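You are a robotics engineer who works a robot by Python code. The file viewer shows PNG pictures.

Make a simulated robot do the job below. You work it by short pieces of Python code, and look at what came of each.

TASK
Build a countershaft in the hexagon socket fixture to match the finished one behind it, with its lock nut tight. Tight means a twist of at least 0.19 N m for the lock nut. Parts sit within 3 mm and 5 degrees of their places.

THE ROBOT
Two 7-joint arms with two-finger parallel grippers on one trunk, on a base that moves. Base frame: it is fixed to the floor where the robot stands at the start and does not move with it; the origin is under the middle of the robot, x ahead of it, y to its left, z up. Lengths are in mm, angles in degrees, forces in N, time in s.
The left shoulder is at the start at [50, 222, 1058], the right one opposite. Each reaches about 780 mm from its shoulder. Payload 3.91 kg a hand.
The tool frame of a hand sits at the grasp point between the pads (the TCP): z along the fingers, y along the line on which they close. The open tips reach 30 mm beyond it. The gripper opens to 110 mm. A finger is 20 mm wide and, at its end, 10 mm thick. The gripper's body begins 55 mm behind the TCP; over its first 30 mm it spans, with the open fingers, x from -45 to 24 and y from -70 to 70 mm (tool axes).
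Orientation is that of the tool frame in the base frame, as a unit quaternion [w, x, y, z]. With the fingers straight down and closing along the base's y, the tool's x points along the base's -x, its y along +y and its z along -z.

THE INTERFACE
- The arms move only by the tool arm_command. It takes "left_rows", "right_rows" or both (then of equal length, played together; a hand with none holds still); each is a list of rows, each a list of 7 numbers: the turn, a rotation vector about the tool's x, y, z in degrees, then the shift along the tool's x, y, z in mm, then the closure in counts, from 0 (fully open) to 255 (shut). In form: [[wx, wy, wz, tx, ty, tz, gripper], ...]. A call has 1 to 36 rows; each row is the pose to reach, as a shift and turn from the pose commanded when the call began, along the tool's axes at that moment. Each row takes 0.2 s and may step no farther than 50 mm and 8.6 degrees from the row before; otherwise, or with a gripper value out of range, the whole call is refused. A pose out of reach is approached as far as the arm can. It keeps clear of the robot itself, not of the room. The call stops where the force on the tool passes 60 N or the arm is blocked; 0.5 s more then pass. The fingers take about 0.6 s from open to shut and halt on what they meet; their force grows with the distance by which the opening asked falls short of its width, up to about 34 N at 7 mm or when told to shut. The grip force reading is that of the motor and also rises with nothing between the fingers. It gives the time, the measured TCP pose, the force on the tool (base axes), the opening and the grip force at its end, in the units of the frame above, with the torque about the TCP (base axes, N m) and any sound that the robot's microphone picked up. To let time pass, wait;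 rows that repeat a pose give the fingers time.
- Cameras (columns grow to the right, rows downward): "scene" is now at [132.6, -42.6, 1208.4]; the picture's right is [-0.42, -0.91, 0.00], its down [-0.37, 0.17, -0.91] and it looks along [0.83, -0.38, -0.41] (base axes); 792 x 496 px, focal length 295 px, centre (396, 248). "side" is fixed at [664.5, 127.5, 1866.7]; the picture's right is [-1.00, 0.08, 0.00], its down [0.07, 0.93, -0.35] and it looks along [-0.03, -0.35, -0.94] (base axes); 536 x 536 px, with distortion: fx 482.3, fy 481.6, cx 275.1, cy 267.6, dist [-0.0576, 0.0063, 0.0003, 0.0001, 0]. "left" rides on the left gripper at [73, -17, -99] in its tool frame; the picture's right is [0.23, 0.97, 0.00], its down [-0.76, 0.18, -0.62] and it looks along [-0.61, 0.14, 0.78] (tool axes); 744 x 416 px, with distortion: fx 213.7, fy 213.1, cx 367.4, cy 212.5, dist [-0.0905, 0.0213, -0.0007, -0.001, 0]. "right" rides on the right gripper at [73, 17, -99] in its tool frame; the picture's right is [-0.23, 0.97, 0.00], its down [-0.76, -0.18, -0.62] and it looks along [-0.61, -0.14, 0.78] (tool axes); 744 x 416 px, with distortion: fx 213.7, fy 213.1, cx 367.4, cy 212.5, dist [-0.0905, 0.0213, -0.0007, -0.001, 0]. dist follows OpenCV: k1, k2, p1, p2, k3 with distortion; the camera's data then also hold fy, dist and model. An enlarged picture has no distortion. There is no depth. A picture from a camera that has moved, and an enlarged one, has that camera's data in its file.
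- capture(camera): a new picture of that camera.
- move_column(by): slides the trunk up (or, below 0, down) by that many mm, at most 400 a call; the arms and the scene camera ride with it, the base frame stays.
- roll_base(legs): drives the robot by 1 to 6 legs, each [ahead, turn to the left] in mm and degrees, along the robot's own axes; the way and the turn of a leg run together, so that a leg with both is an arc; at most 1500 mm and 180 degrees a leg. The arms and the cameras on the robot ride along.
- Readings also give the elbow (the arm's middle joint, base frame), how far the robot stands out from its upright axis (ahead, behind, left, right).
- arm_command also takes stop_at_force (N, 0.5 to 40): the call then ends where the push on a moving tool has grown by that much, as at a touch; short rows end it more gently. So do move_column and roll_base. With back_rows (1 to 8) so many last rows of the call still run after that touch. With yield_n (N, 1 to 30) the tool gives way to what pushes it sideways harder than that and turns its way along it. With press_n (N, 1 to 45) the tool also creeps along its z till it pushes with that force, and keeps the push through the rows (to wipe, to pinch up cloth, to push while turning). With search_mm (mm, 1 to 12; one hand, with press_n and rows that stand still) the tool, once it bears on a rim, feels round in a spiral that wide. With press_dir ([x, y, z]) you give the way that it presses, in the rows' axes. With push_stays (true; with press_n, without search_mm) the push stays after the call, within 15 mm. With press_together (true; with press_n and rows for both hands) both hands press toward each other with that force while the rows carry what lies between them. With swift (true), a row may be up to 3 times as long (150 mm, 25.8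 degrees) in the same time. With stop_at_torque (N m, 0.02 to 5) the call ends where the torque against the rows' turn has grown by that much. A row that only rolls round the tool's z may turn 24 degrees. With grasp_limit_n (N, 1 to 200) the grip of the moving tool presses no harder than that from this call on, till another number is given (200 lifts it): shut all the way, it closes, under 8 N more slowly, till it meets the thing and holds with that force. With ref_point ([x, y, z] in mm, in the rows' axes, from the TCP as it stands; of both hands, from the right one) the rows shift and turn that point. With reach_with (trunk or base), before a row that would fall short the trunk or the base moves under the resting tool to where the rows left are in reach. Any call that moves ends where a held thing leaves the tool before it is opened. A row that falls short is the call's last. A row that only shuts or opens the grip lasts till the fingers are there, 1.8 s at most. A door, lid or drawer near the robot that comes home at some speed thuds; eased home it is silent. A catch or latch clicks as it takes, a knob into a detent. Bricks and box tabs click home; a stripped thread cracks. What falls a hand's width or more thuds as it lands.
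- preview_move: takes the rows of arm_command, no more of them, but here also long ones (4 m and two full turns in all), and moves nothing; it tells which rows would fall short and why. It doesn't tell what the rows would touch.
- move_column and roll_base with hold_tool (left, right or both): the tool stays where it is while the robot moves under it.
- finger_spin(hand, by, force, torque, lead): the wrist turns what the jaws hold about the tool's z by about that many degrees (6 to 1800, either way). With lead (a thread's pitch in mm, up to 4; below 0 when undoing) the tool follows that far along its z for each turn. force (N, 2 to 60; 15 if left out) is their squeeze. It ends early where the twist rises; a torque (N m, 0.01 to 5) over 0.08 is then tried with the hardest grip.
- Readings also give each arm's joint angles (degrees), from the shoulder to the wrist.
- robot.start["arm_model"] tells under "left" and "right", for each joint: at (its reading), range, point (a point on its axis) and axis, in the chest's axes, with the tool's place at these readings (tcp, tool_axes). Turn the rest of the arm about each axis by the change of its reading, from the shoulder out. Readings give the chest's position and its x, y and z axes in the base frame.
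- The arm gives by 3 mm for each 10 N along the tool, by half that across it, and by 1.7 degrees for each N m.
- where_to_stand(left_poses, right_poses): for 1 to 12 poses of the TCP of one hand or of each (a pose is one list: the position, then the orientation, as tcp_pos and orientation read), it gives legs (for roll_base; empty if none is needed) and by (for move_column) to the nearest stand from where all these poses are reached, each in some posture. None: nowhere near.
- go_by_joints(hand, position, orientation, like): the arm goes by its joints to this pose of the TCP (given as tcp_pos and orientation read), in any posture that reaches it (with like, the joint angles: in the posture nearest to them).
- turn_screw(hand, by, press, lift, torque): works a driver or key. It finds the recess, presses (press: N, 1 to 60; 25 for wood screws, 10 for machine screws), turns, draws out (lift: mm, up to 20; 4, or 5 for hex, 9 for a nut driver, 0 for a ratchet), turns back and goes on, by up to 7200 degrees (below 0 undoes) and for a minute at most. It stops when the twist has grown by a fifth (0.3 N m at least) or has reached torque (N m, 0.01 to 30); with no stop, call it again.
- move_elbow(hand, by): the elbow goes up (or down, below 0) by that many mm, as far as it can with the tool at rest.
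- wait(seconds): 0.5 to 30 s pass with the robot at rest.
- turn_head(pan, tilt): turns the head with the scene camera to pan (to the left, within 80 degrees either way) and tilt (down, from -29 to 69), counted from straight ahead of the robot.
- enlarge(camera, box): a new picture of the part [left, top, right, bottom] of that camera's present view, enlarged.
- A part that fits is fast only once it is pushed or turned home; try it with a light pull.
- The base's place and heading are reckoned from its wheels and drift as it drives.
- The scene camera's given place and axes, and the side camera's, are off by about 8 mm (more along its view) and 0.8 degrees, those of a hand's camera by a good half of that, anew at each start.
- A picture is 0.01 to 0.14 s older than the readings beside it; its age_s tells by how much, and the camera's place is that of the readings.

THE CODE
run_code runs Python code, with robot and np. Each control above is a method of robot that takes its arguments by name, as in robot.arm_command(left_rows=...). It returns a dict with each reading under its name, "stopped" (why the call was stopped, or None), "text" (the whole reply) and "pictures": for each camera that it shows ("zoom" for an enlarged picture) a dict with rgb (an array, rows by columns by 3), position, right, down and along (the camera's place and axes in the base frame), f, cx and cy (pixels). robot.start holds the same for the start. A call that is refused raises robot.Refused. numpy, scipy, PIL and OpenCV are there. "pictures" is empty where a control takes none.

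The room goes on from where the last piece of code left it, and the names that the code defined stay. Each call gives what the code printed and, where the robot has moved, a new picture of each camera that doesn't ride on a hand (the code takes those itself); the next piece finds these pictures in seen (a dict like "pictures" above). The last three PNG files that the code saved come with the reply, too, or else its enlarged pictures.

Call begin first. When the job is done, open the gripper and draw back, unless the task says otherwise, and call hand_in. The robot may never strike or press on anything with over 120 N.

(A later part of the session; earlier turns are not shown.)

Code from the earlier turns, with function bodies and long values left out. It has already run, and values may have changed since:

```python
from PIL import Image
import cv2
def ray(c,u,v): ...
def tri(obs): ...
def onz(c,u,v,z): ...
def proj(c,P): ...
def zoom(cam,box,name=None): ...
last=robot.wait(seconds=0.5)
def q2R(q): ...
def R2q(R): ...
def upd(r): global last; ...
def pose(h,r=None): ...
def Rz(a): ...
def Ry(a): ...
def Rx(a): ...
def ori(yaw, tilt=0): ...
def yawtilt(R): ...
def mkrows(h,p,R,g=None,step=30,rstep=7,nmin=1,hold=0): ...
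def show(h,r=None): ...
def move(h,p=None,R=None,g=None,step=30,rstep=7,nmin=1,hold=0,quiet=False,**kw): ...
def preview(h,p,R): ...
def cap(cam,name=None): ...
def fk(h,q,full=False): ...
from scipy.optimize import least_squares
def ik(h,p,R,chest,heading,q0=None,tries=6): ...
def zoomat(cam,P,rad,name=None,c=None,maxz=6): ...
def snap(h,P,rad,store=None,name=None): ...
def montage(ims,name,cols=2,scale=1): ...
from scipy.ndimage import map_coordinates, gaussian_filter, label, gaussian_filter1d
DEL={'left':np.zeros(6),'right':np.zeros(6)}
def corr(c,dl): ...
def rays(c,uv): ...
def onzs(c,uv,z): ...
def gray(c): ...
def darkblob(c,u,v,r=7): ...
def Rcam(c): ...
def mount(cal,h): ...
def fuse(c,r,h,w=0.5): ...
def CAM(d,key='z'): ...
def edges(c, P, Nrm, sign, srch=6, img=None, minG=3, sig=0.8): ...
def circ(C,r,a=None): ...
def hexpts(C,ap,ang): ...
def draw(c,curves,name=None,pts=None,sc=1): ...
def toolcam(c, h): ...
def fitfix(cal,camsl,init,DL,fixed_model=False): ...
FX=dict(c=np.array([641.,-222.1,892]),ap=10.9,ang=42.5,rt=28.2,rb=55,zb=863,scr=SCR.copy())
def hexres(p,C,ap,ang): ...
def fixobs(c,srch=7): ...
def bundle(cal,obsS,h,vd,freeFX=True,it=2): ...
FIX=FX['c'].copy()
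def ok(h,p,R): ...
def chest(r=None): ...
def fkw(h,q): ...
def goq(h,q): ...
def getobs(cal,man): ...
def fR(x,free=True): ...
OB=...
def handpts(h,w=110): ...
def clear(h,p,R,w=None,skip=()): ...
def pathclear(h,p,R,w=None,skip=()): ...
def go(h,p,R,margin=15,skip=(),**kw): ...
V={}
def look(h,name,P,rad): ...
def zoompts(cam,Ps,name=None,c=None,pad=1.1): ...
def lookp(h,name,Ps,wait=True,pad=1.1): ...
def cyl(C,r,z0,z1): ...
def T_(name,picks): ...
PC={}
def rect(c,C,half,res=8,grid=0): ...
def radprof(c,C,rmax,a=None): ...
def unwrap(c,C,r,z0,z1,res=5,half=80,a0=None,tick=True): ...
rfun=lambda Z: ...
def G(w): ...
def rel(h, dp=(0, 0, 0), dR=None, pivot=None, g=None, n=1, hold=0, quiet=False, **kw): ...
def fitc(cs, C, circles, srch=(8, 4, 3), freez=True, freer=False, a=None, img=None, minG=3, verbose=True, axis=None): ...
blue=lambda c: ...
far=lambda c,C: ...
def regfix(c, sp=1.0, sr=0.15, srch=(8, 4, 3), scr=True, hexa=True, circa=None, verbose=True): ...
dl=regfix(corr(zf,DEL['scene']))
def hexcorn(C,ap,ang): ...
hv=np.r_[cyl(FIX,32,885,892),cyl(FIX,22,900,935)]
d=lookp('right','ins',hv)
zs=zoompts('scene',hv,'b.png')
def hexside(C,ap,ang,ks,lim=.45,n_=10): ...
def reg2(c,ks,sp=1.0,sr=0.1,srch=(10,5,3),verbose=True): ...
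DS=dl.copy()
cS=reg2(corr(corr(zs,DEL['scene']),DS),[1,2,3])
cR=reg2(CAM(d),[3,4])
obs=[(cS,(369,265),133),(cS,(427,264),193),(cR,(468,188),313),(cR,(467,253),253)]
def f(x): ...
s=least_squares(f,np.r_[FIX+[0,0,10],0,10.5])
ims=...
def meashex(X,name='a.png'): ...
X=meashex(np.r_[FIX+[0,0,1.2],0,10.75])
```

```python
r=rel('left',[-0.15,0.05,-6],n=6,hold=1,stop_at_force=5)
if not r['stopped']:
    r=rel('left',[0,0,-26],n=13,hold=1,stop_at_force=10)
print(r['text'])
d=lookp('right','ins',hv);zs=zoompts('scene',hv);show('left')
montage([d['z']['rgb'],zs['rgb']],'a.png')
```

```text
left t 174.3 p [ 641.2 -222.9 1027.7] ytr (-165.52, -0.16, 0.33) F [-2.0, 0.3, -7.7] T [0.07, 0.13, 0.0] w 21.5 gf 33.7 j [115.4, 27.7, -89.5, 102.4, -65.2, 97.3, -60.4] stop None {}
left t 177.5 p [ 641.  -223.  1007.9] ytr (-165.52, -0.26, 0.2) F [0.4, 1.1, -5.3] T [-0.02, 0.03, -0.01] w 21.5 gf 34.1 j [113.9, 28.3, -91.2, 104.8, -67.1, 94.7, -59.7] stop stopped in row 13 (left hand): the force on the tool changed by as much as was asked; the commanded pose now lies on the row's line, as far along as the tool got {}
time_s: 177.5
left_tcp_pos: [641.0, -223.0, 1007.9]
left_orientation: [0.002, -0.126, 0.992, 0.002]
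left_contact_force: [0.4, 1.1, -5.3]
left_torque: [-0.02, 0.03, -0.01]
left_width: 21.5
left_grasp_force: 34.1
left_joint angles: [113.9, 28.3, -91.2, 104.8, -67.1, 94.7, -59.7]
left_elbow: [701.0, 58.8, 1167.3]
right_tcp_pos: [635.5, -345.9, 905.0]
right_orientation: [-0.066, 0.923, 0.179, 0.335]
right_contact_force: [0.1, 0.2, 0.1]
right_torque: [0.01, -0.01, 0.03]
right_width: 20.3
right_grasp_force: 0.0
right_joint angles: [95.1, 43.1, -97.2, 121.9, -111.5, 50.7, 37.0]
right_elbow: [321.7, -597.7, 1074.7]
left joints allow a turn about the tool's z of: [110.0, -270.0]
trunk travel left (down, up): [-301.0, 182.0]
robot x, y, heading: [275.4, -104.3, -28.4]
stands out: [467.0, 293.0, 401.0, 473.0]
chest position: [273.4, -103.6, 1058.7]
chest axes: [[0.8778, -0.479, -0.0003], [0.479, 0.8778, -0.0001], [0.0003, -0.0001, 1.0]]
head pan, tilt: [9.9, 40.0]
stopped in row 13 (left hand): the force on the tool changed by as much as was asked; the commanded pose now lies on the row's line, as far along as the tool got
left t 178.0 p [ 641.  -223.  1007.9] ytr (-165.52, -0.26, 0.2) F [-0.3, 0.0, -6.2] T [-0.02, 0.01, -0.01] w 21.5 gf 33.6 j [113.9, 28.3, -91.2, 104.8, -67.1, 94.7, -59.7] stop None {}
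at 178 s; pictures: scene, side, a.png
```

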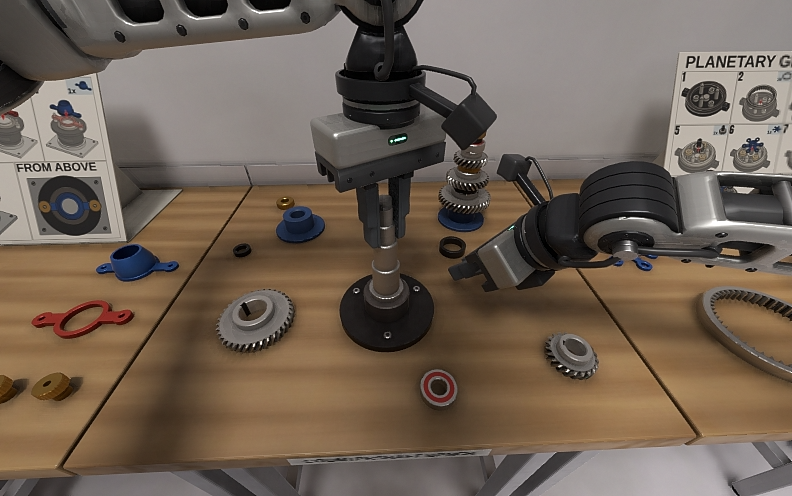

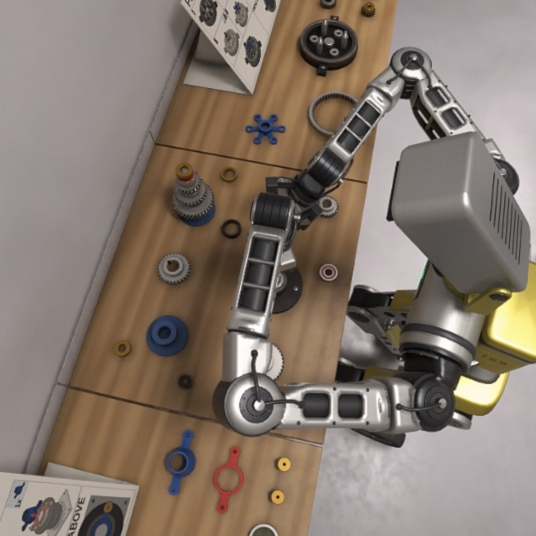

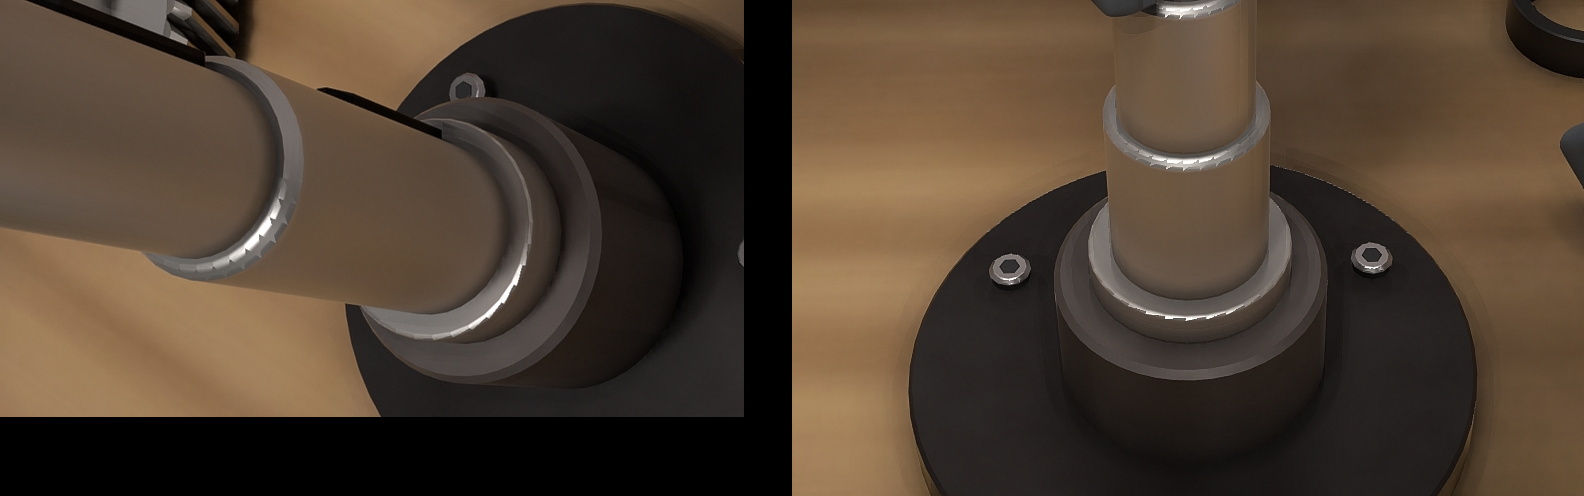

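```python
rel('left',[0,0,-2],n=2,hold=1)
rel('left',g=G(56),hold=1)
rel('left',[0,0,75],n=6)
OB['stack']=[(FIX[:2],[(892,899,22),(899,937,19),(937,975,16),(975,1031,13)])]
go('right',[600,-440,980],ori(10,35))
go('left',[641,-222,1085],ori(-60,0),step=15)
shp=np.r_[cyl(FIX,31,885,899),cyl(FIX,10,1000,1034)]
go('left',[655,-218,1075],ori(-10,0),step=15)
lookp('left','sh2',shp)
go('left',[660,-215,1075],ori(25,0),step=15)
lookp('left','sh2',shp)
montage([d['z']['rgb'] for d in V['sh2']],'a.png')
```

```text
left t 178.6 p [ 641.  -223.  1007.9] ytr (-165.52, -0.26, 0.2) F [-0.1, 0.7, -3.5] T [-0.03, 0.0, 0.02] w 21.5 gf 34.2 j [113.9, 28.3, -91.2, 104.8, -67.1, 94.7, -59.7] stop None {}
left t 179.8 p [ 641.3 -223.  1008. ] ytr (-165.52, -0.14, 0.21) F [0.2, 0.3, -0.3] T [0.04, 0.03, 0.0] w 56.5 gf 0.1 j [113.8, 28.4, -91.1, 104.7, -67.1, 94.7, -59.8] stop None {}
left t 181.5 p [ 640.3 -221.2 1081.3] ytr (-165.52, -0.16, 0.33) F [-0.4, -0.7, -0.3] T [-0.01, 0.0, 0.02] w 56.5 gf 0.0 j [119.7, 25.9, -86.0, 96.0, -60.9, 103.5, -62.3] stop None {}
right t 183.0 p [ 600.5 -438.2  981.6] ytr (10.27, 35.03, 0.23) F [0.3, -0.5, 0.3] T [0.01, 0.03, -0.01] w 20.3 gf 0.0 j [106.0, 56.2, -92.6, 120.9, -93.4, 63.5, 29.3] stop None {}
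left t 186.7 p [ 642.2 -222.  1084.9] ytr (-60.16, 0.1, -0.06) F [0.4, -0.8, 0.0] T [0.01, -0.01, -0.01] w 56.5 gf 0.1 j [133.8, 24.8, -103.6, 95.6, -50.5, 92.8, 35.4] stop None {}
left t 188.7 p [ 654.9 -219.4 1074.9] ytr (-9.76, -0.11, 0.01) F [0.2, -0.9, 0.4] T [0.01, 0.01, -0.02] w 56.5 gf 0.0 j [139.8, 23.7, -114.1, 95.7, -45.7, 86.9, 79.5] stop None {}
left t 190.7 p [ 660.8 -215.1 1075.2] ytr (25.18, -0.05, 0.22) F [0.8, -0.2, -0.3] T [0.01, -0.01, 0.0] w 56.5 gf 0.0 j [145.2, 21.9, -122.1, 95.8, -40.7, 82.9, 109.4] stop None {}
at 191 s; pictures: scene, side, a.png
```

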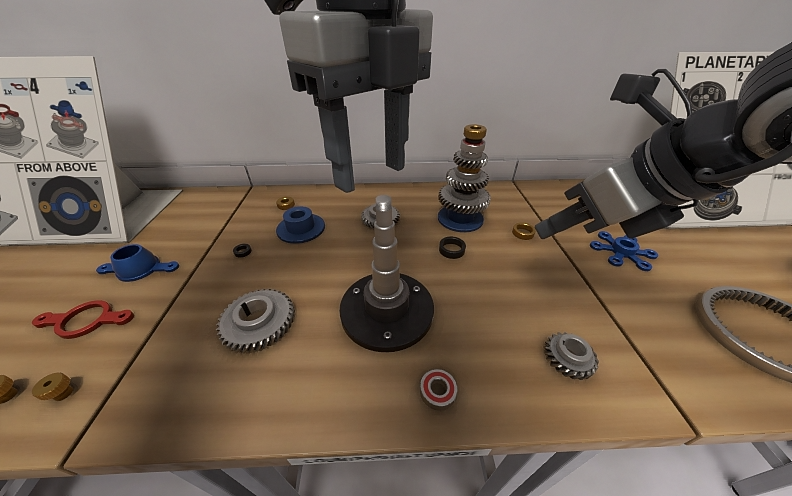

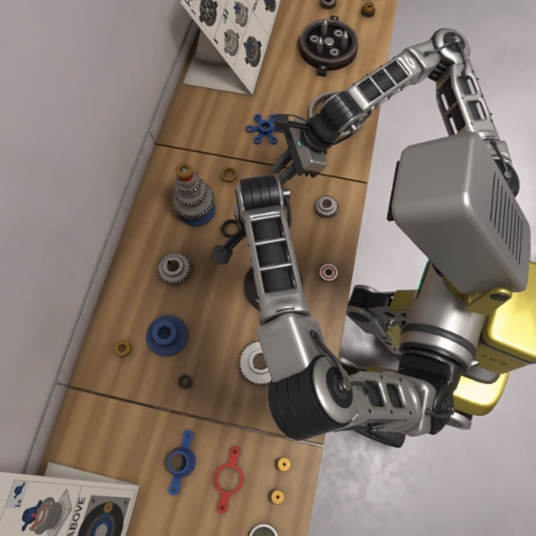

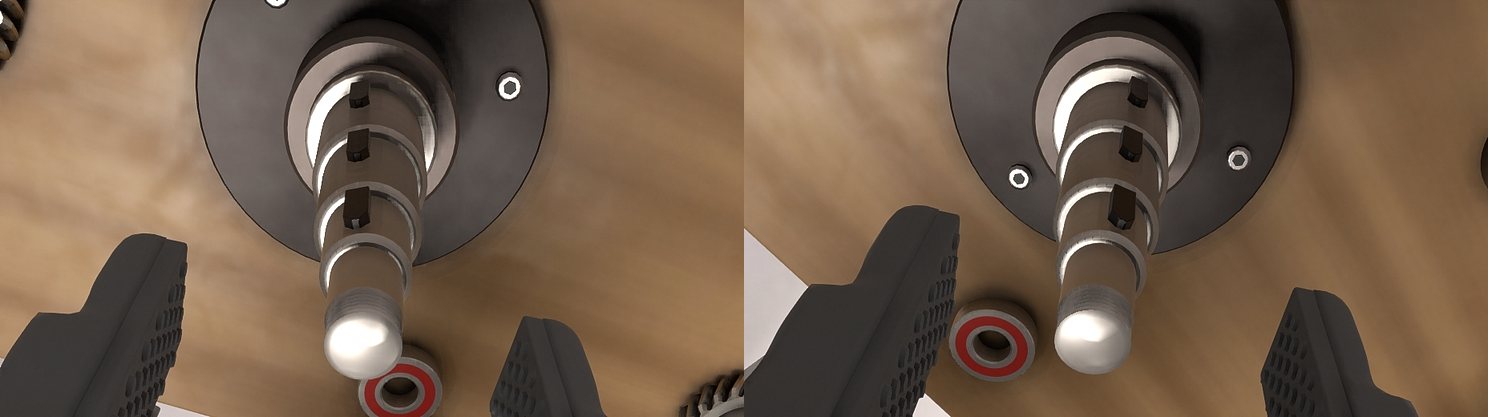

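```python
def reg3(c,sp=0.5,sr=0.07,srch=(6,3,2),span=110,verbose=True,rb=False):
    dl=np.zeros(6);a0=np.degrees(np.arctan2(*(c['position']-FIX)[1::-1]))
    for sr_ in srch:
        cc=corr(c,dl)
        ec,_=edges(cc,*circ(FX['c'],FX['rt'],a0+np.arange(-span,span+1,4)),-1,min(sr_,4),minG=2)
        sb=[]
        for k in range(3):
            u,v=proj(cc,FX['scr'][k])[0];b=None
            rpx=int(round(2.6*c['f']/np.linalg.norm(c['position']-FX['scr'][k])))
            try: b=darkblob(c,u,v,rpx)
            except Exception: pass
            if b is not None and np.hypot(b[0]-u,b[1]-v)<sr_+1: sb.append((k,b))
        def f(x):
            c2=corr(c,x);C=FX['c']
            r=np.concatenate([(np.linalg.norm(onzs(c2,ec,C[2])[:,:2]-C[:2],axis=1)-FX['rt'])/0.3]+[(onzs(c2,b,FX['scr'][k,2])[0,:2]-FX['scr'][k,:2])/0.12 for k,b in sb])
            return np.r_[np.sign(r)*np.sqrt(np.log1p(r*r)),x[:3]/sp,x[3:]/sr]
        s=least_squares(f,dl+1e-3);dl=s.x
    if verbose: print('reg',dl,len(ec),len(sb),round(s.cost,1))
    return corr(c,dl)
cs=[reg3(CAM(d)) for d in V['sh2']]
zs=zoompts('scene',shp);cS=reg3(corr(corr(zs,DEL['scene']),DS),sp=1)
C2,rs2,E2=fitc(cs+[cS],[*FIX[:2],1030],[(8,0,0,far)],srch=(8,4,3),freer=False)
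rf2=lambda Z: np.select([Z>999,Z>975,Z>937,Z>899],[8.5,11,13.5,16],22)
rf3=lambda Z: rf2(Z)+2.5
montage([unwrap(c,FIX,f_,890,1035,half=60) for c in cs for f_ in (rf2,rf3)],'a.png',4)
draw(cS,[circ(C2,8)[0]]+[circ([*FIX[:2],z],r_)[0] for z,r_ in [(999,11),(975,13.5),(937,16),(899,22)]],'b.png',sc=2);
for c in cs:
    g=gray(c)
    for z,r_ in [(908,16+2),(946,13.5+2),(984,11+2)]:
        aa=np.arange(-15,45,.1);uv=proj(c,circ([*FIX[:2],z],r_,aa)[0]);pr=map_coordinates(g,uv[:,::-1].T,order=1);dg=gaussian_filter1d(pr,4,order=1)
        print(z,aa[np.argmin(dg)].round(1),aa[np.argmax(dg)].round(1),((aa[np.argmin(dg)]+aa[np.argmax(dg)])/2).round(1))
```

```text
reg [ 0.21  0.17 -0.16 -0.01  0.02  0.01] 48 1 0.5
reg [ 0.04  0.39  0.48 -0.04  0.01 -0.01] 56 2 1.4
reg [-0.01  0.06  0.15  0.01  0.01  0.02] 23 2 0.5
C [ 641.35 -222.18 1030.12] r [8.] n 127 inl 0.78 med 0.115
908 5.0 43.8 24.4
946 3.6 32.5 18.0
984 1.0 40.0 20.5
908 1.9 21.4 11.6
946 0.7 23.5 12.1
984 -0.0 26.3 13.1
at 191 s; pictures: a.png, b.png
```

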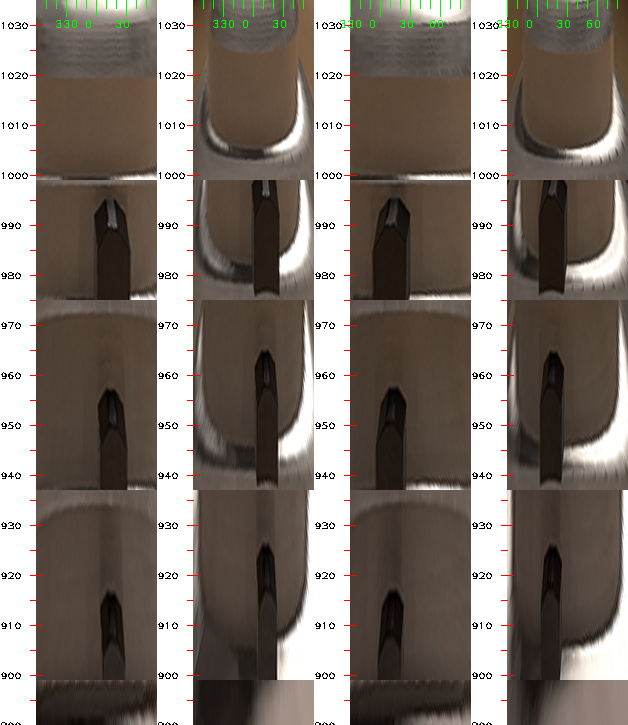

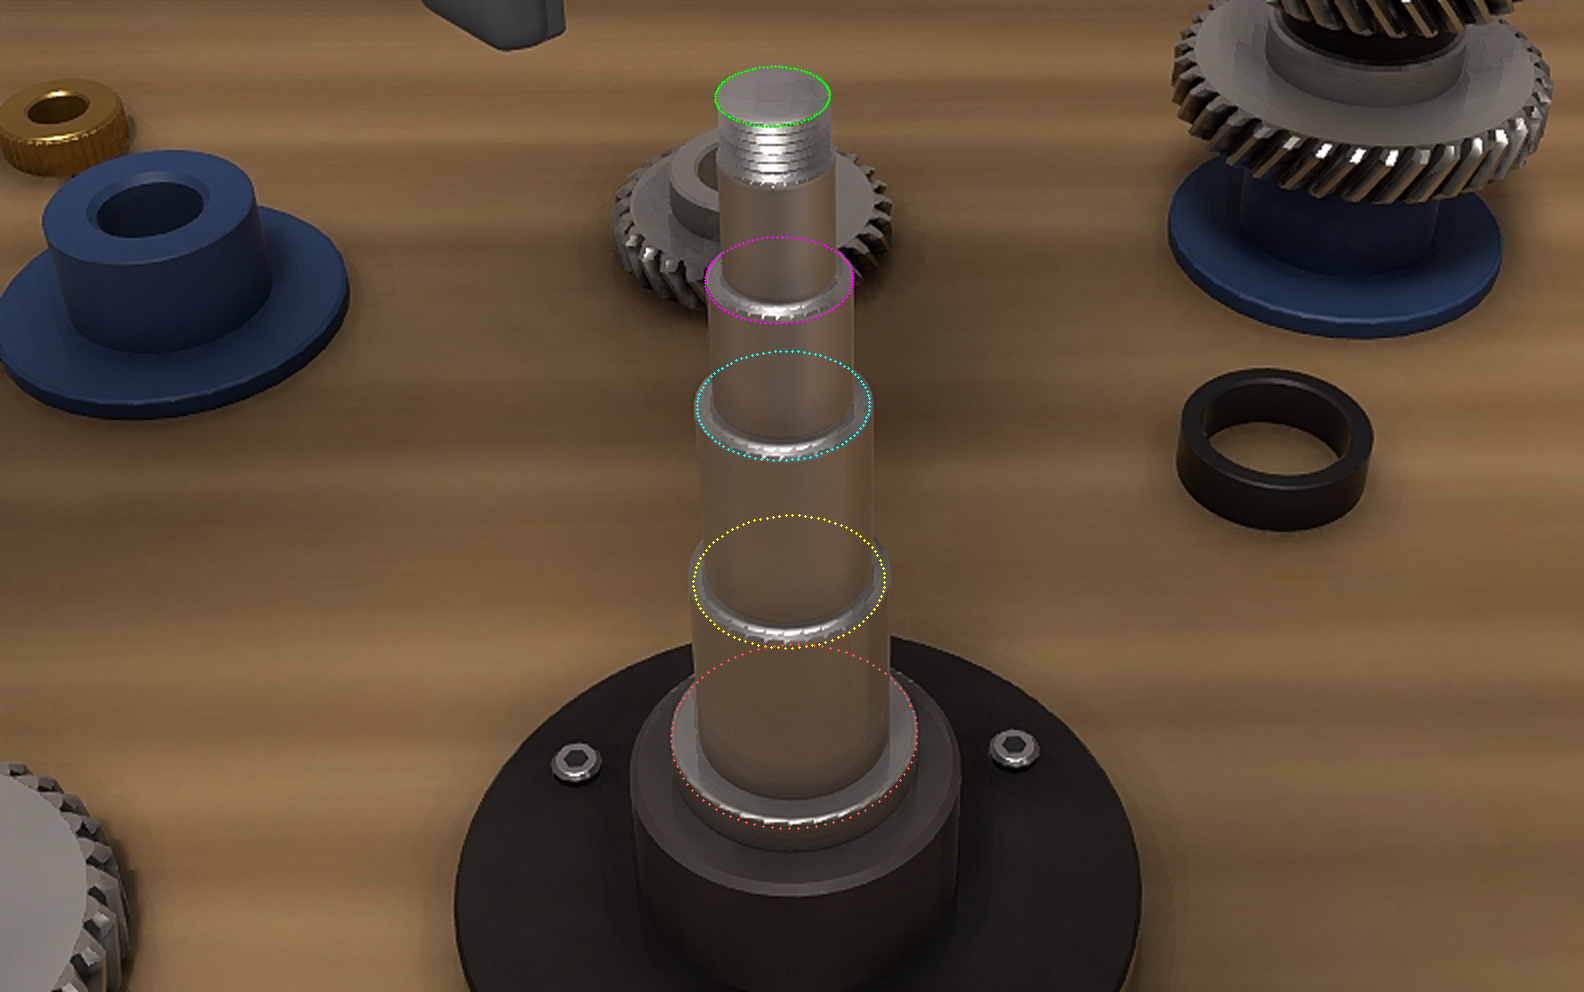

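```python
AX=np.array([641.0,-222.1]);KEY=13.3
go('left',[760,-100,1110],ori(-10,0))
go('left',[780,80,1100],ori(-20,0),g=0)
def tcpfor(C,yaw,tilt,f,z): return np.array([C[0]-f*np.cos(np.radians(yaw)),C[1]-f*np.sin(np.radians(yaw)),z])
go('right',[600,-380,1110],ori(10,40),g=0)
go('right',[640,-100,1110],ori(22,45))
pb=tcpfor(PC['big'],25,45,12,930)
print(pathclear('right',tcpfor(PC['big'],25,45,12,1060),ori(25,45)))
go('right',tcpfor(PC['big'],25,45,12,1060),ori(25,45))
print(fkw('right',last['right_joint angles'])[2][3:6])
go('right',tcpfor(PC['big'],25,45,12,980),ori(25,45),step=15)
print(fkw('right',last['right_joint angles'])[2][3:6])
d=lookp('right','big',cyl(PC['big'],50,850,878));Image.fromarray(d['z']['rgb']).save('a.png')
```

```text
left t 192.8 p [ 757.9 -100.5 1109.1] ytr (-10.21, -0.09, 0.24) F [0.5, -0.1, 0.3] T [0.0, -0.01, 0.0] w 56.5 gf 0.0 j [143.3, 41.4, -120.4, 89.2, -52.4, 99.2, 58.8] stop None {}
left t 194.7 p [ 778.6   81.9 1101.2] ytr (-19.7, -0.13, -0.09) F [0.1, 1.1, 0.2] T [0.03, -0.03, 0.02] w 109.4 gf 0.0 j [152.9, 69.2, -122.7, 94.9, -67.1, 115.3, 33.6] stop None {}
right t 196.2 p [ 600.8 -380.1 1108.4] ytr (9.91, 39.68, -0.08) F [0.2, 0.5, 0.8] T [0.0, 0.01, 0.01] w 109.9 gf 0.1 j [119.0, 46.3, -82.6, 116.3, -82.3, 73.2, 37.7] stop None {}
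right t 198.7 p [ 640.6  -99.8 1111.6] ytr (21.7, 45.24, 0.05) F [0.3, -0.8, -0.6] T [0.0, 0.04, 0.0] w 109.9 gf 0.0 j [125.8, 1.3, -81.8, 102.9, -92.6, 65.1, 63.1] stop None {}
('stack', 66.8)
right t 199.8 p [ 668.   -57.4 1060.8] ytr (25.18, 45.15, 0.21) F [0.3, -0.7, 0.8] T [0.0, -0.01, -0.03] w 109.9 gf 0.0 j [120.9, -7.7, -87.0, 97.1, -99.2, 59.4, 63.1] stop None {}
[array([ 458.55, -388.42, 1209.18]), array([ 497.9 , -302.78, 1211.21]), array([ 545.55, -113.49, 1194.32])]
right t 201.3 p [669.8 -59.4 980.4] ytr (25.21, 44.87, -0.22) F [-0.3, -0.1, -0.4] T [-0.04, -0.01, 0.01] w 109.9 gf 0.0 j [114.6, -9.4, -95.9, 101.9, -111.6, 54.4, 73.0] stop None {}
[array([ 476.  , -388.83, 1177.2 ]), array([ 511.78, -302.92, 1162.2 ]), array([ 548.58, -116.41, 1114.79])]
at 202 s; pictures: scene, side, a.png
```

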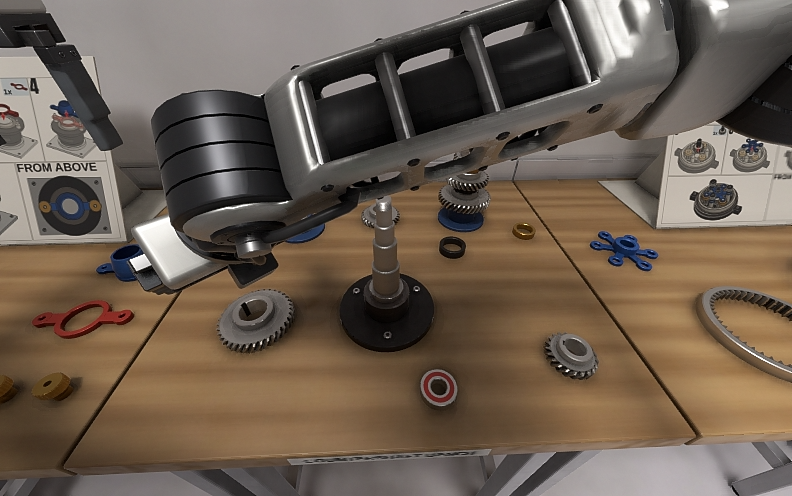

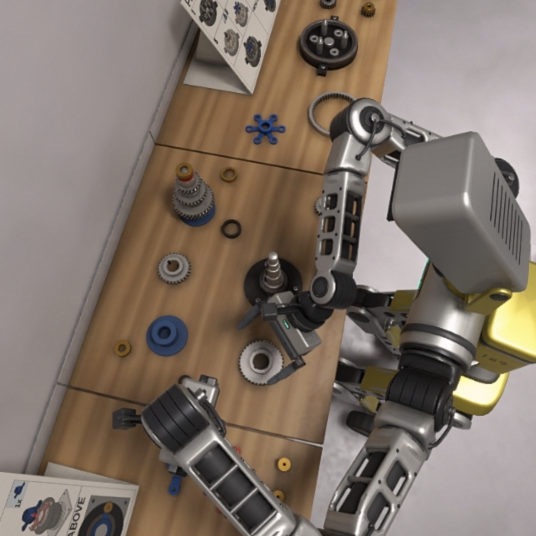

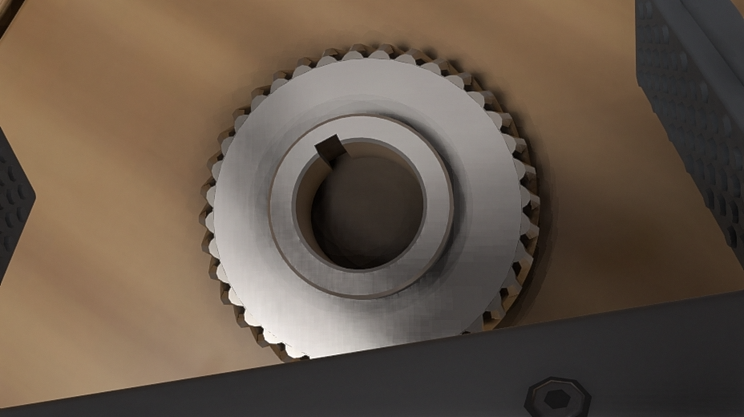

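```python
cs=[CAM(d) for d in V['big']]
C,rs,E=fitc(cs,PC['big'],[(17.8,0,1),(24.2,0,-1)],srch=(6,3,2),freer=True)
PC['big']=C.copy()
for c in cs: fitc([c],C,[(rs[0],0,1),(rs[1],0,-1)],srch=(5,3,2),freez=False)
def polar(c,C,r0,r1,res=10,a0=0,a1=360,astep=.25):
    aa=np.radians(np.arange(a0,a1,astep));rr=np.arange(r1,r0,-1/res);A_,R_=np.meshgrid(aa,rr)
    P=np.stack([(C[0]+R_*np.cos(A_)).ravel(),(C[1]+R_*np.sin(A_)).ravel(),np.full(A_.size,C[2])],1);uv=proj(c,P).astype(np.float32)
    im=cv2.remap(c['rgb'],uv[:,0].reshape(A_.shape),uv[:,1].reshape(A_.shape),cv2.INTER_CUBIC)
    for r_ in range(int(np.ceil(r0)),int(r1)+1):
        y=int(round((r1-r_)*res));cv2.line(im,(0,y),(8 if r_%5 else 20,y),(255,0,0),1)
        if r_%5==0: cv2.putText(im,str(r_),(22,y+4),cv2.FONT_HERSHEY_PLAIN,0.9,(0,255,0),1)
    return im
montage([polar(c,C-[0,0,10],38,54) for c in cs],'a.png',1)
def keyway(c,C,r_,a0,half=20):
    g=gray(c);aa=np.arange(a0-half,a0+half,.1);pr=0
    for dr in(-.25,0,.25):
        uv=proj(c,circ(C,r_+dr,aa)[0]);pr=pr+map_coordinates(g,uv[:,::-1].T,order=1)/3
    dg=gaussian_filter1d(pr,4,order=1);a,b=aa[np.argmin(dg)],aa[np.argmax(dg)]
    return round((a+b)/2,2),round(2*r_*np.sin(np.radians(b-a)/2),2)
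for c in cs:
    Cc,_,_=fitc([c],C,[(rs[0],0,1),(rs[1],0,-1)],srch=(5,3,2),freez=False,verbose=False);print(keyway(c,Cc,19,42))
```

```text
C [680.02 -52.   875.54] r [18.27 24.16] n 518 inl 0.83 med 0.085
C [680.15 -52.11 875.54] r [18.27 24.16] n 175 inl 1.0 med 0.105
C [680.01 -52.04 875.54] r [18.27 24.16] n 176 inl 0.99 med 0.044
C [679.92 -51.71 875.54] r [18.27 24.16] n 171 inl 1.0 med 0.068
(np.float64(42.35), np.float64(6.7))
(np.float64(42.4), np.float64(6.79))
(np.float64(42.4), np.float64(6.66))
at 202 s; pictures: a.png
```

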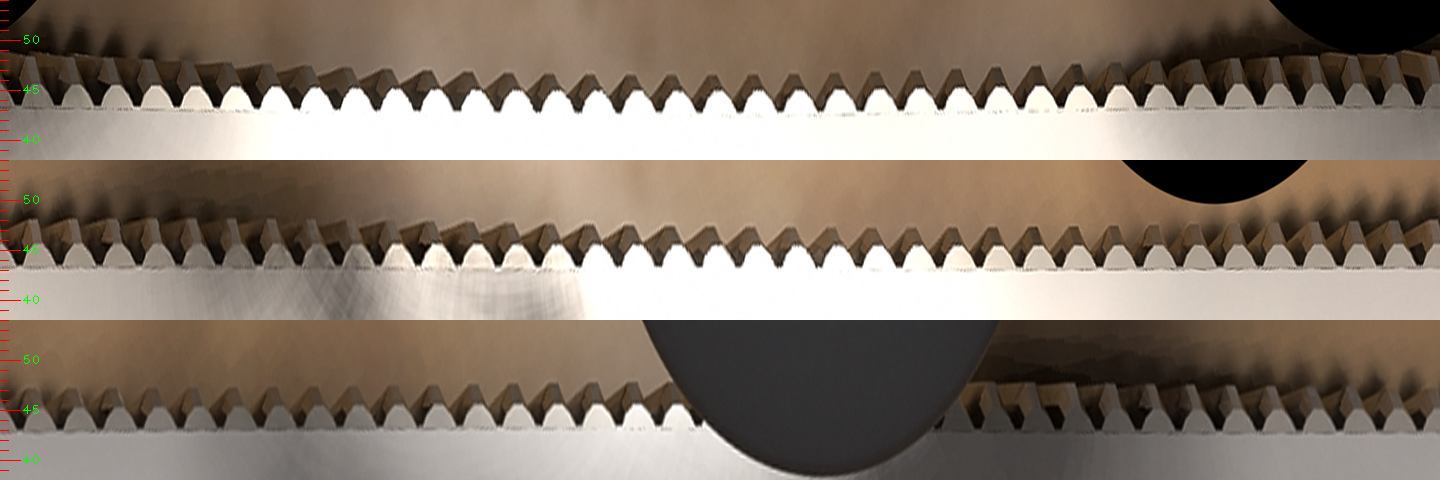

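```python
def trim(h,p,R,n=2,**kw):
    p0,R0=pose(h);return rel(h,np.array(p)-p0,R@R0.T,n=n,**kw)
go('right',tcpfor(PC['big'],25,45,12,925),ori(25,45),step=12,skip=('big',))
trim('right',tcpfor(PC['big'],25,45,12,912),ori(25,45))
d=lookp('right','big',cyl(PC['big'],58,850,878));c=CAM(d)
Cc,_,_=fitc([c],PC['big'],[(18.27,0,1),(24.16,0,-1)],srch=(8,4,2),freez=False)
p,R=pose('right');print(R.T@(Cc-p), Rz(-25)@(Cc-p))
r=rel('right',[0,0,-27],n=7,stop_at_force=4)
if not r['stopped']: r=rel('right',[0,0,-12],n=12,stop_at_force=3)
c=cap('right','a.png')
print(fkw('right',last['right_joint angles'])[2][3:6])
```

```text
right t 203.3 p [669.6 -57.9 922.3] ytr (24.92, 45.2, -0.02) F [-0.5, 0.8, 0.4] T [0.03, 0.01, 0.01] w 109.9 gf 0.2 j [109.4, -12.2, -102.5, 102.8, -122.2, 52.8, 81.0] stop None {}
right t 204.0 p [669.3 -56.8 913.5] ytr (24.86, 45.28, 0.11) F [-0.2, 0.5, -0.5] T [0.01, -0.04, -0.01] w 109.9 gf 0.1 j [108.2, -12.8, -103.6, 102.6, -124.0, 52.6, 81.9] stop None {}
C [679.15 -51.71 875.54] r [18.27 24.16] n 172 inl 1.0 med 0.029
[-19.16  -0.37  34.58] [ 11.03   0.36 -37.96]
right t 206.2 p [668.1 -58.  886.7] ytr (25.02, 45.19, 0.02) F [-0.6, 0.0, 0.9] T [0.01, 0.02, 0.03] w 109.9 gf 0.0 j [105.2, -13.8, -107.1, 102.5, -129.1, 51.9, 85.3] stop None {}
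right t 208.9 p [667.8 -55.3 878.4] ytr (24.92, 45.2, -0.02) F [0.6, 0.3, -0.3] T [0.0, 0.02, -0.02] w 109.9 gf 0.0 j [104.0, -14.2, -107.8, 102.1, -130.5, 51.9, 85.8] stop stopped in row 11 (right hand): the force on the tool changed by as much as was asked; the commanded pose now lies on the row's line, as far along as the tool got {}
[array([ 498.02, -374.21, 1123.02]), array([ 526.96, -290.88, 1089.75]), array([ 546.59, -111.89, 1012.53])]
at 209 s; pictures: scene, side, a.png
```

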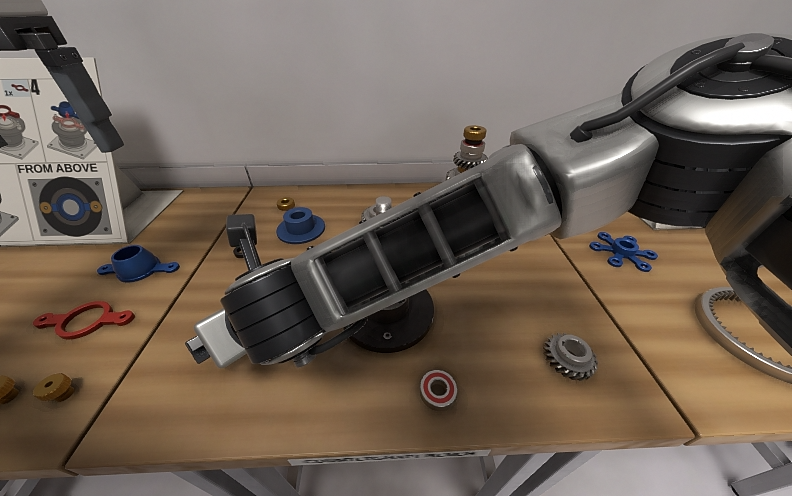

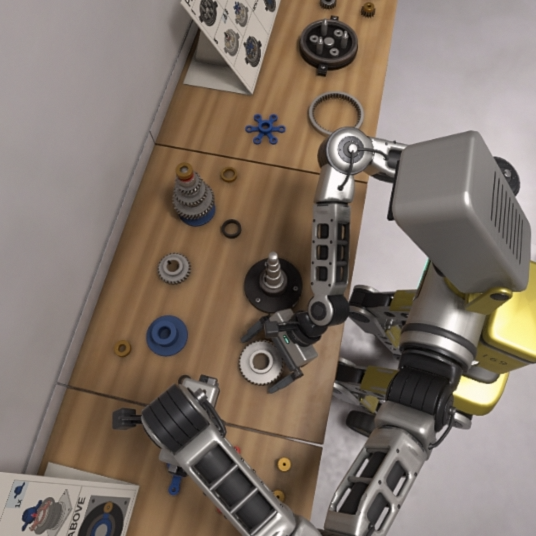

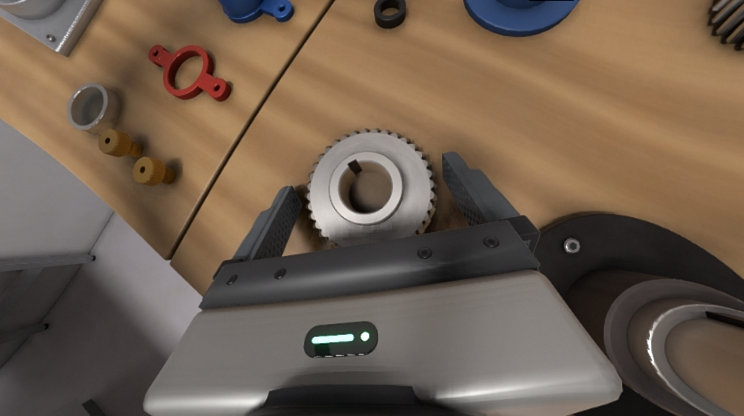

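```python
TZ=850.
def CT(d): return corr(fuse(d['z'],d['r'],d['h'],1.0),DEL[d['h']])
def relpart(h,name,C,circles,rad,freez=False,srch=(10,4,2),**kw):
    d=lookp(h,name,cyl(C,rad,C[2]-4,C[2]+2));c=CT(d)
    Cc,_,E=fitc([c],C,circles,srch=srch,freez=freez,**kw)
    p,R=pose(h);yw=yawtilt(R)[0];o=Rz(-yw)@(Cc-p);print('fwd,left,up',o,'tool',R.T@(Cc-p))
    return Cc,o,c
BIG=[(18.27,0,1),(24.16,0,-1)]
rel('right',[0,0,1.2],hold=1)
Cc,o,c=relpart('right','big',PC['big'],BIG,36)
rel('right',Rz(25)@[o[0]-12,o[1],0],hold=1)
Cc,o,c=relpart('right','big',PC['big'],BIG,36)
rel('right',g=G(99),hold=1)
rel('right',g=255,hold=2,grasp_limit_n=200)
Cc,o,c=relpart('right','big',PC['big'],BIG,36);print(keyway(c,Cc,19,42))
draw(c,[circ(Cc,18.27)[0],circ(Cc,24.16)[0]],'a.png');
```

```text
right t 209.5 p [669.4 -56.9 879.5] ytr (24.92, 45.2, -0.02) F [-0.5, 0.1, -1.2] T [0.03, 0.01, 0.03] w 109.9 gf 0.0 j [104.2, -14.0, -107.7, 102.3, -130.3, 52.0, 85.7] stop None {}
C [681.14 -52.02 875.54] r [18.27 24.16] n 175 inl 1.0 med 0.043
fwd,left,up [12.57 -0.57 -4.06] tool [ 5.97  0.57 11.78]
right t 210.5 p [668.7 -56.7 880. ] ytr (25.02, 45.19, 0.02) F [0.3, 0.2, 0.3] T [0.01, 0.0, 0.02] w 109.9 gf 0.1 j [104.2, -14.0, -107.7, 102.1, -130.3, 51.8, 85.5] stop None {}
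C [679.52 -51.63 875.54] r [18.27 24.16] n 176 inl 1.0 med 0.026
fwd,left,up [11.99  0.13 -4.46] tool [ 5.28 -0.13 11.65]
right t 211.8 p [668.7 -56.9 880. ] ytr (24.92, 45.2, -0.02) F [0.5, -0.2, -0.1] T [-0.02, -0.02, -0.01] w 98.9 gf 0.1 j [104.1, -14.0, -107.7, 102.1, -130.3, 51.8, 85.5] stop None {}
right t 212.8 p [668.7 -56.8 880. ] ytr (24.92, 45.2, -0.02) F [-0.2, -0.5, -0.1] T [0.01, -0.03, -0.01] w 95.3 gf 33.6 j [104.1, -14.0, -107.7, 102.1, -130.3, 51.8, 85.5] stop None {}
C [679.58 -51.82 875.54] r [18.27 24.16] n 176 inl 1.0 med 0.028
fwd,left,up [11.96 -0.06 -4.46] tool [ 5.26  0.06 11.63]
(np.float64(42.4), np.float64(6.73))
at 213 s; pictures: scene, side, a.png
```

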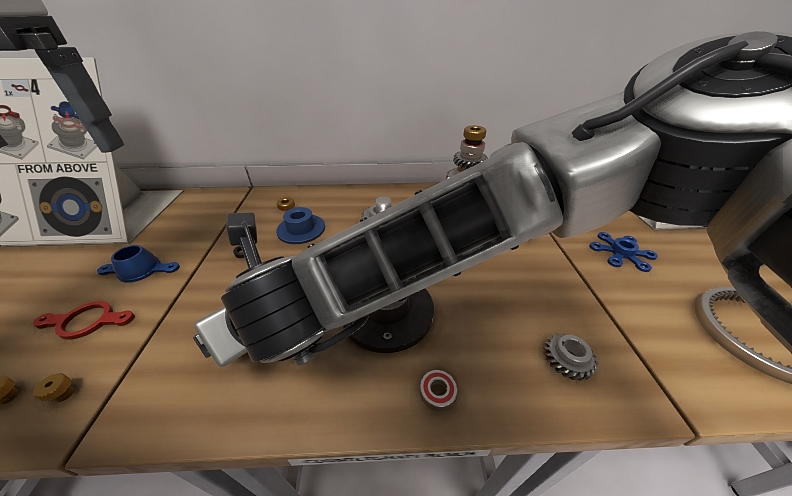

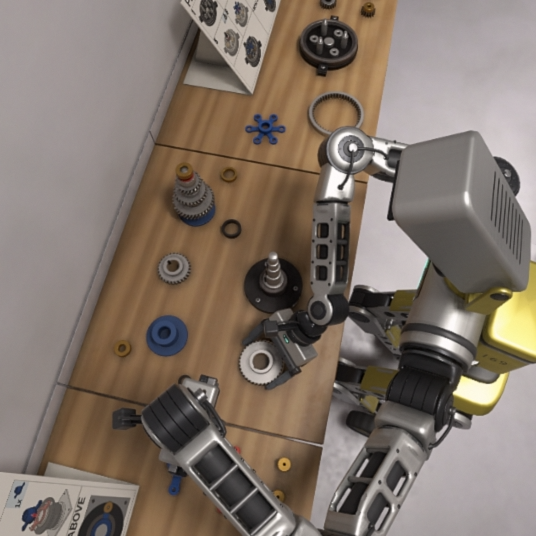

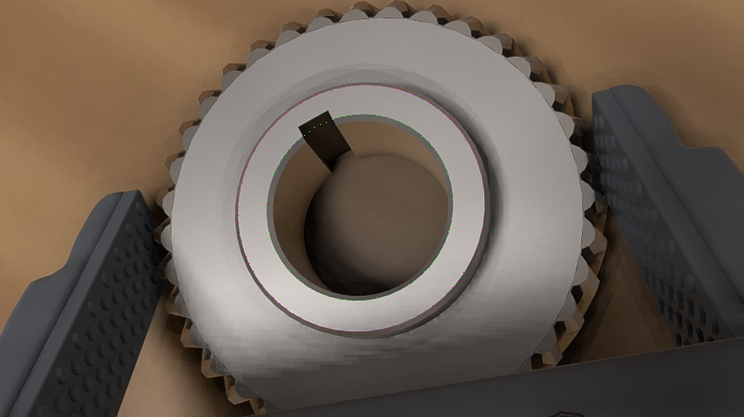

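```python
def setheld(h,Cc,key=None):
    global HELD
    p,R=pose(h);HELD=dict(h=h,c=R.T@(Cc-p),R=R.T@Rz(0 if key is None else key))
def heldpose():
    p,R=pose(HELD['h']);return p+R@HELD['c'],R@HELD['R']
def tcp_for_held(C,key):
    R=Rz(key)@HELD['R'].T;return np.array(C)-R@HELD['c'],R
setheld('right',Cc,42.4);ref=V['big'][-1]
del OB['big']
rel('right',[0,0,10],n=4,hold=1)
rel('right',[0,0,50],n=5,hold=1)
C,Rh=heldpose()
Cc,o,c=relpart('right','big',C,BIG,36,freez=True);print(keyway(c,Cc,19,42))
draw(c,[circ(Cc,18.27)[0],circ(Cc,24.16)[0],circ(Cc-[0,0,26],18.27)[0],circ(Cc-[0,0,10],43.1)[0]],'a.png',sc=2);
```

```text
right t 214.6 p [670.4 -56.9 889.3] ytr (25.03, 44.84, -0.05) F [0.6, 0.9, -6.4] T [-0.08, 0.09, 0.02] w 95.3 gf 33.8 j [105.2, -13.6, -106.5, 102.2, -128.3, 52.0, 84.2] stop None {}
right t 216.0 p [669.6 -56.9 939.5] ytr (24.89, 44.91, -0.08) F [-0.1, 1.2, -7.6] T [-0.02, 0.08, 0.02] w 95.3 gf 33.9 j [110.8, -11.7, -100.8, 102.6, -119.3, 53.2, 78.9] stop None {}
C [680.4  -52.02 934.96] r [18.27 24.16] n 175 inl 1.0 med 0.013
fwd,left,up [11.89 -0.06 -4.44] tool [ 5.3   0.06 11.53]
(np.float64(42.5), np.float64(6.73))
at 217 s; pictures: scene, side, a.png
```

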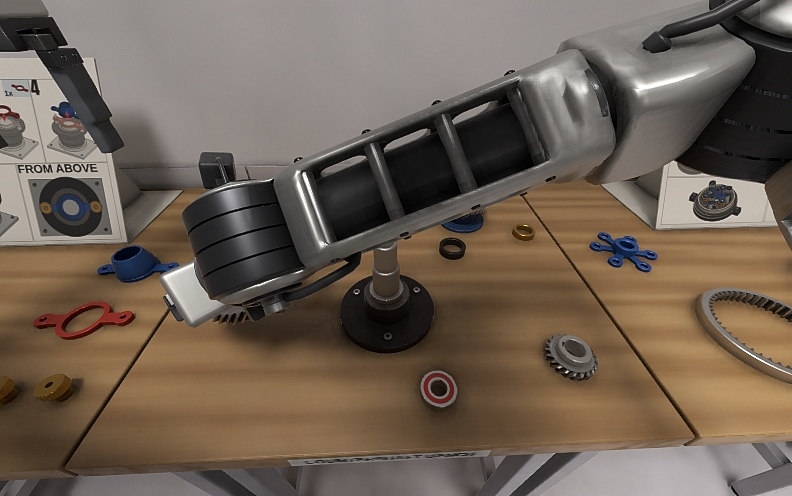

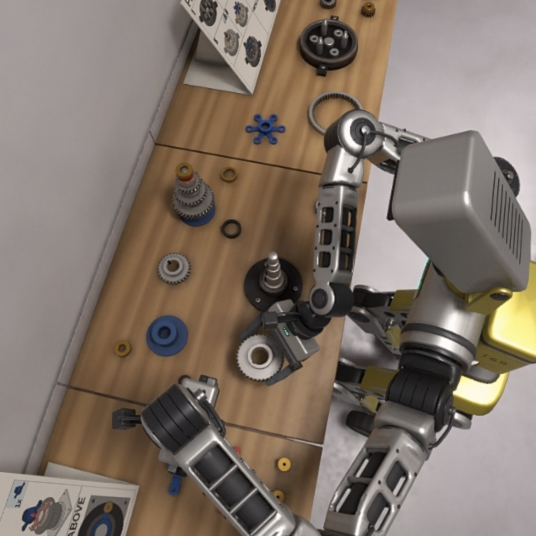

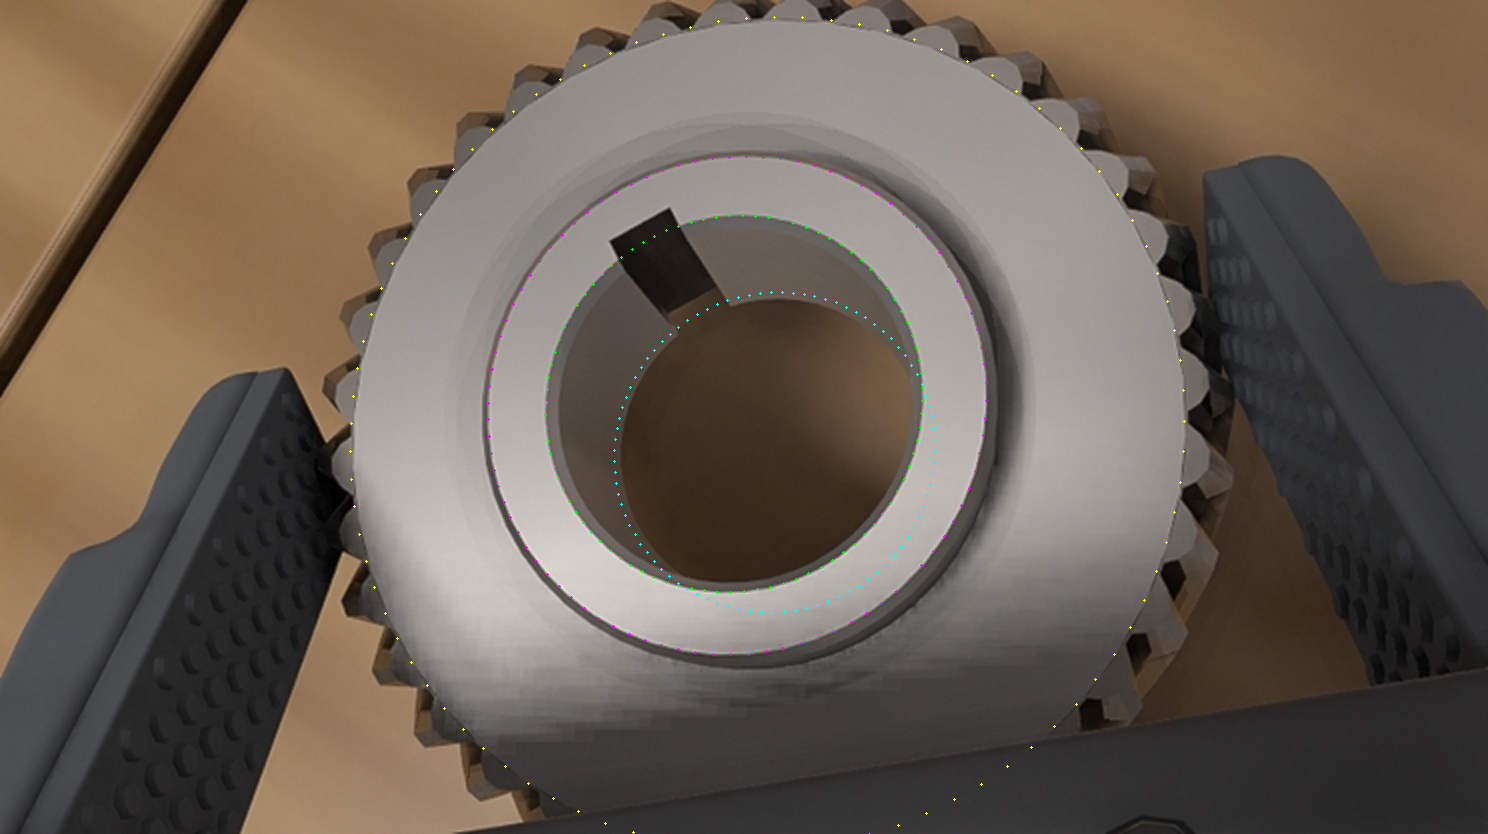

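```python
p,R=pose('right')
go('right',[p[0],p[1],1090],R,step=20)
p,R=tcp_for_held([*AX,1085],KEY);go('right',p,R,step=15)
p,R=tcp_for_held([*AX,1062],KEY);trim('right',p,R,n=4,hold=1)
C,Rh=heldpose()
Cc,o,c=relpart('right','big',C,BIG,36,freez=True);print(keyway(c,Cc,19,KEY))
draw(c,[circ(Cc,18.27)[0],circ([*AX,1030],8)[0],circ([*AX,999],11)[0]],'a.png',sc=2);
print(clear('right',*tcp_for_held([*AX,925],KEY)),[round(clear('right',*tcp_for_held([*AX,z],KEY))['stack'],1) for z in range(1060,920,-10)])
```

```text
right t 218.7 p [ 669.6  -56.5 1090.2] ytr (24.89, 44.91, -0.08) F [0.3, 1.0, -7.6] T [-0.05, 0.1, 0.03] w 95.3 gf 33.7 j [122.7, -7.9, -83.7, 93.7, -95.2, 62.1, 59.6] stop None {}
right t 221.7 p [ 628.3 -221.4 1087.8] ytr (-4.43, 44.81, -0.09) F [-0.2, 0.1, -7.3] T [0.01, 0.09, 0.01] w 95.3 gf 33.8 j [128.6, 14.0, -89.0, 115.5, -96.6, 75.2, 84.3] stop None {}
right t 222.9 p [ 630.2 -221.5 1066.9] ytr (-3.94, 45.55, 0.21) F [-0.3, 0.0, -7.9] T [0.02, 0.1, 0.01] w 95.3 gf 33.8 j [127.4, 13.6, -91.6, 118.2, -100.6, 73.3, 87.3] stop None {}
C [ 642.1  -222.7  1063.04] r [18.27 24.16] n 175 inl 1.0 med 0.021
fwd,left,up [11.93 -0.09 -4.16] tool [ 5.41  0.08 11.42]
(np.float64(13.6), np.float64(6.73))
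{'table': np.float64(51.21021586840743), 'model': np.float64(162.82779518621052), 'shaft': np.float64(183.11576296787214), 'fix': np.float64(19.912274275341062), 'stack': np.float64(20.328743262482725)} [np.float64(35.0), np.float64(34.7), np.float64(34.7), np.float64(34.6), np.float64(34.6), np.float64(33.6), np.float64(31.7), np.float64(28.4), np.float64(22.9), np.float64(20.9), np.float64(20.9), np.float64(20.9), np.float64(20.9), np.float64(20.9)]
at 223 s; pictures: scene, side, a.png
```

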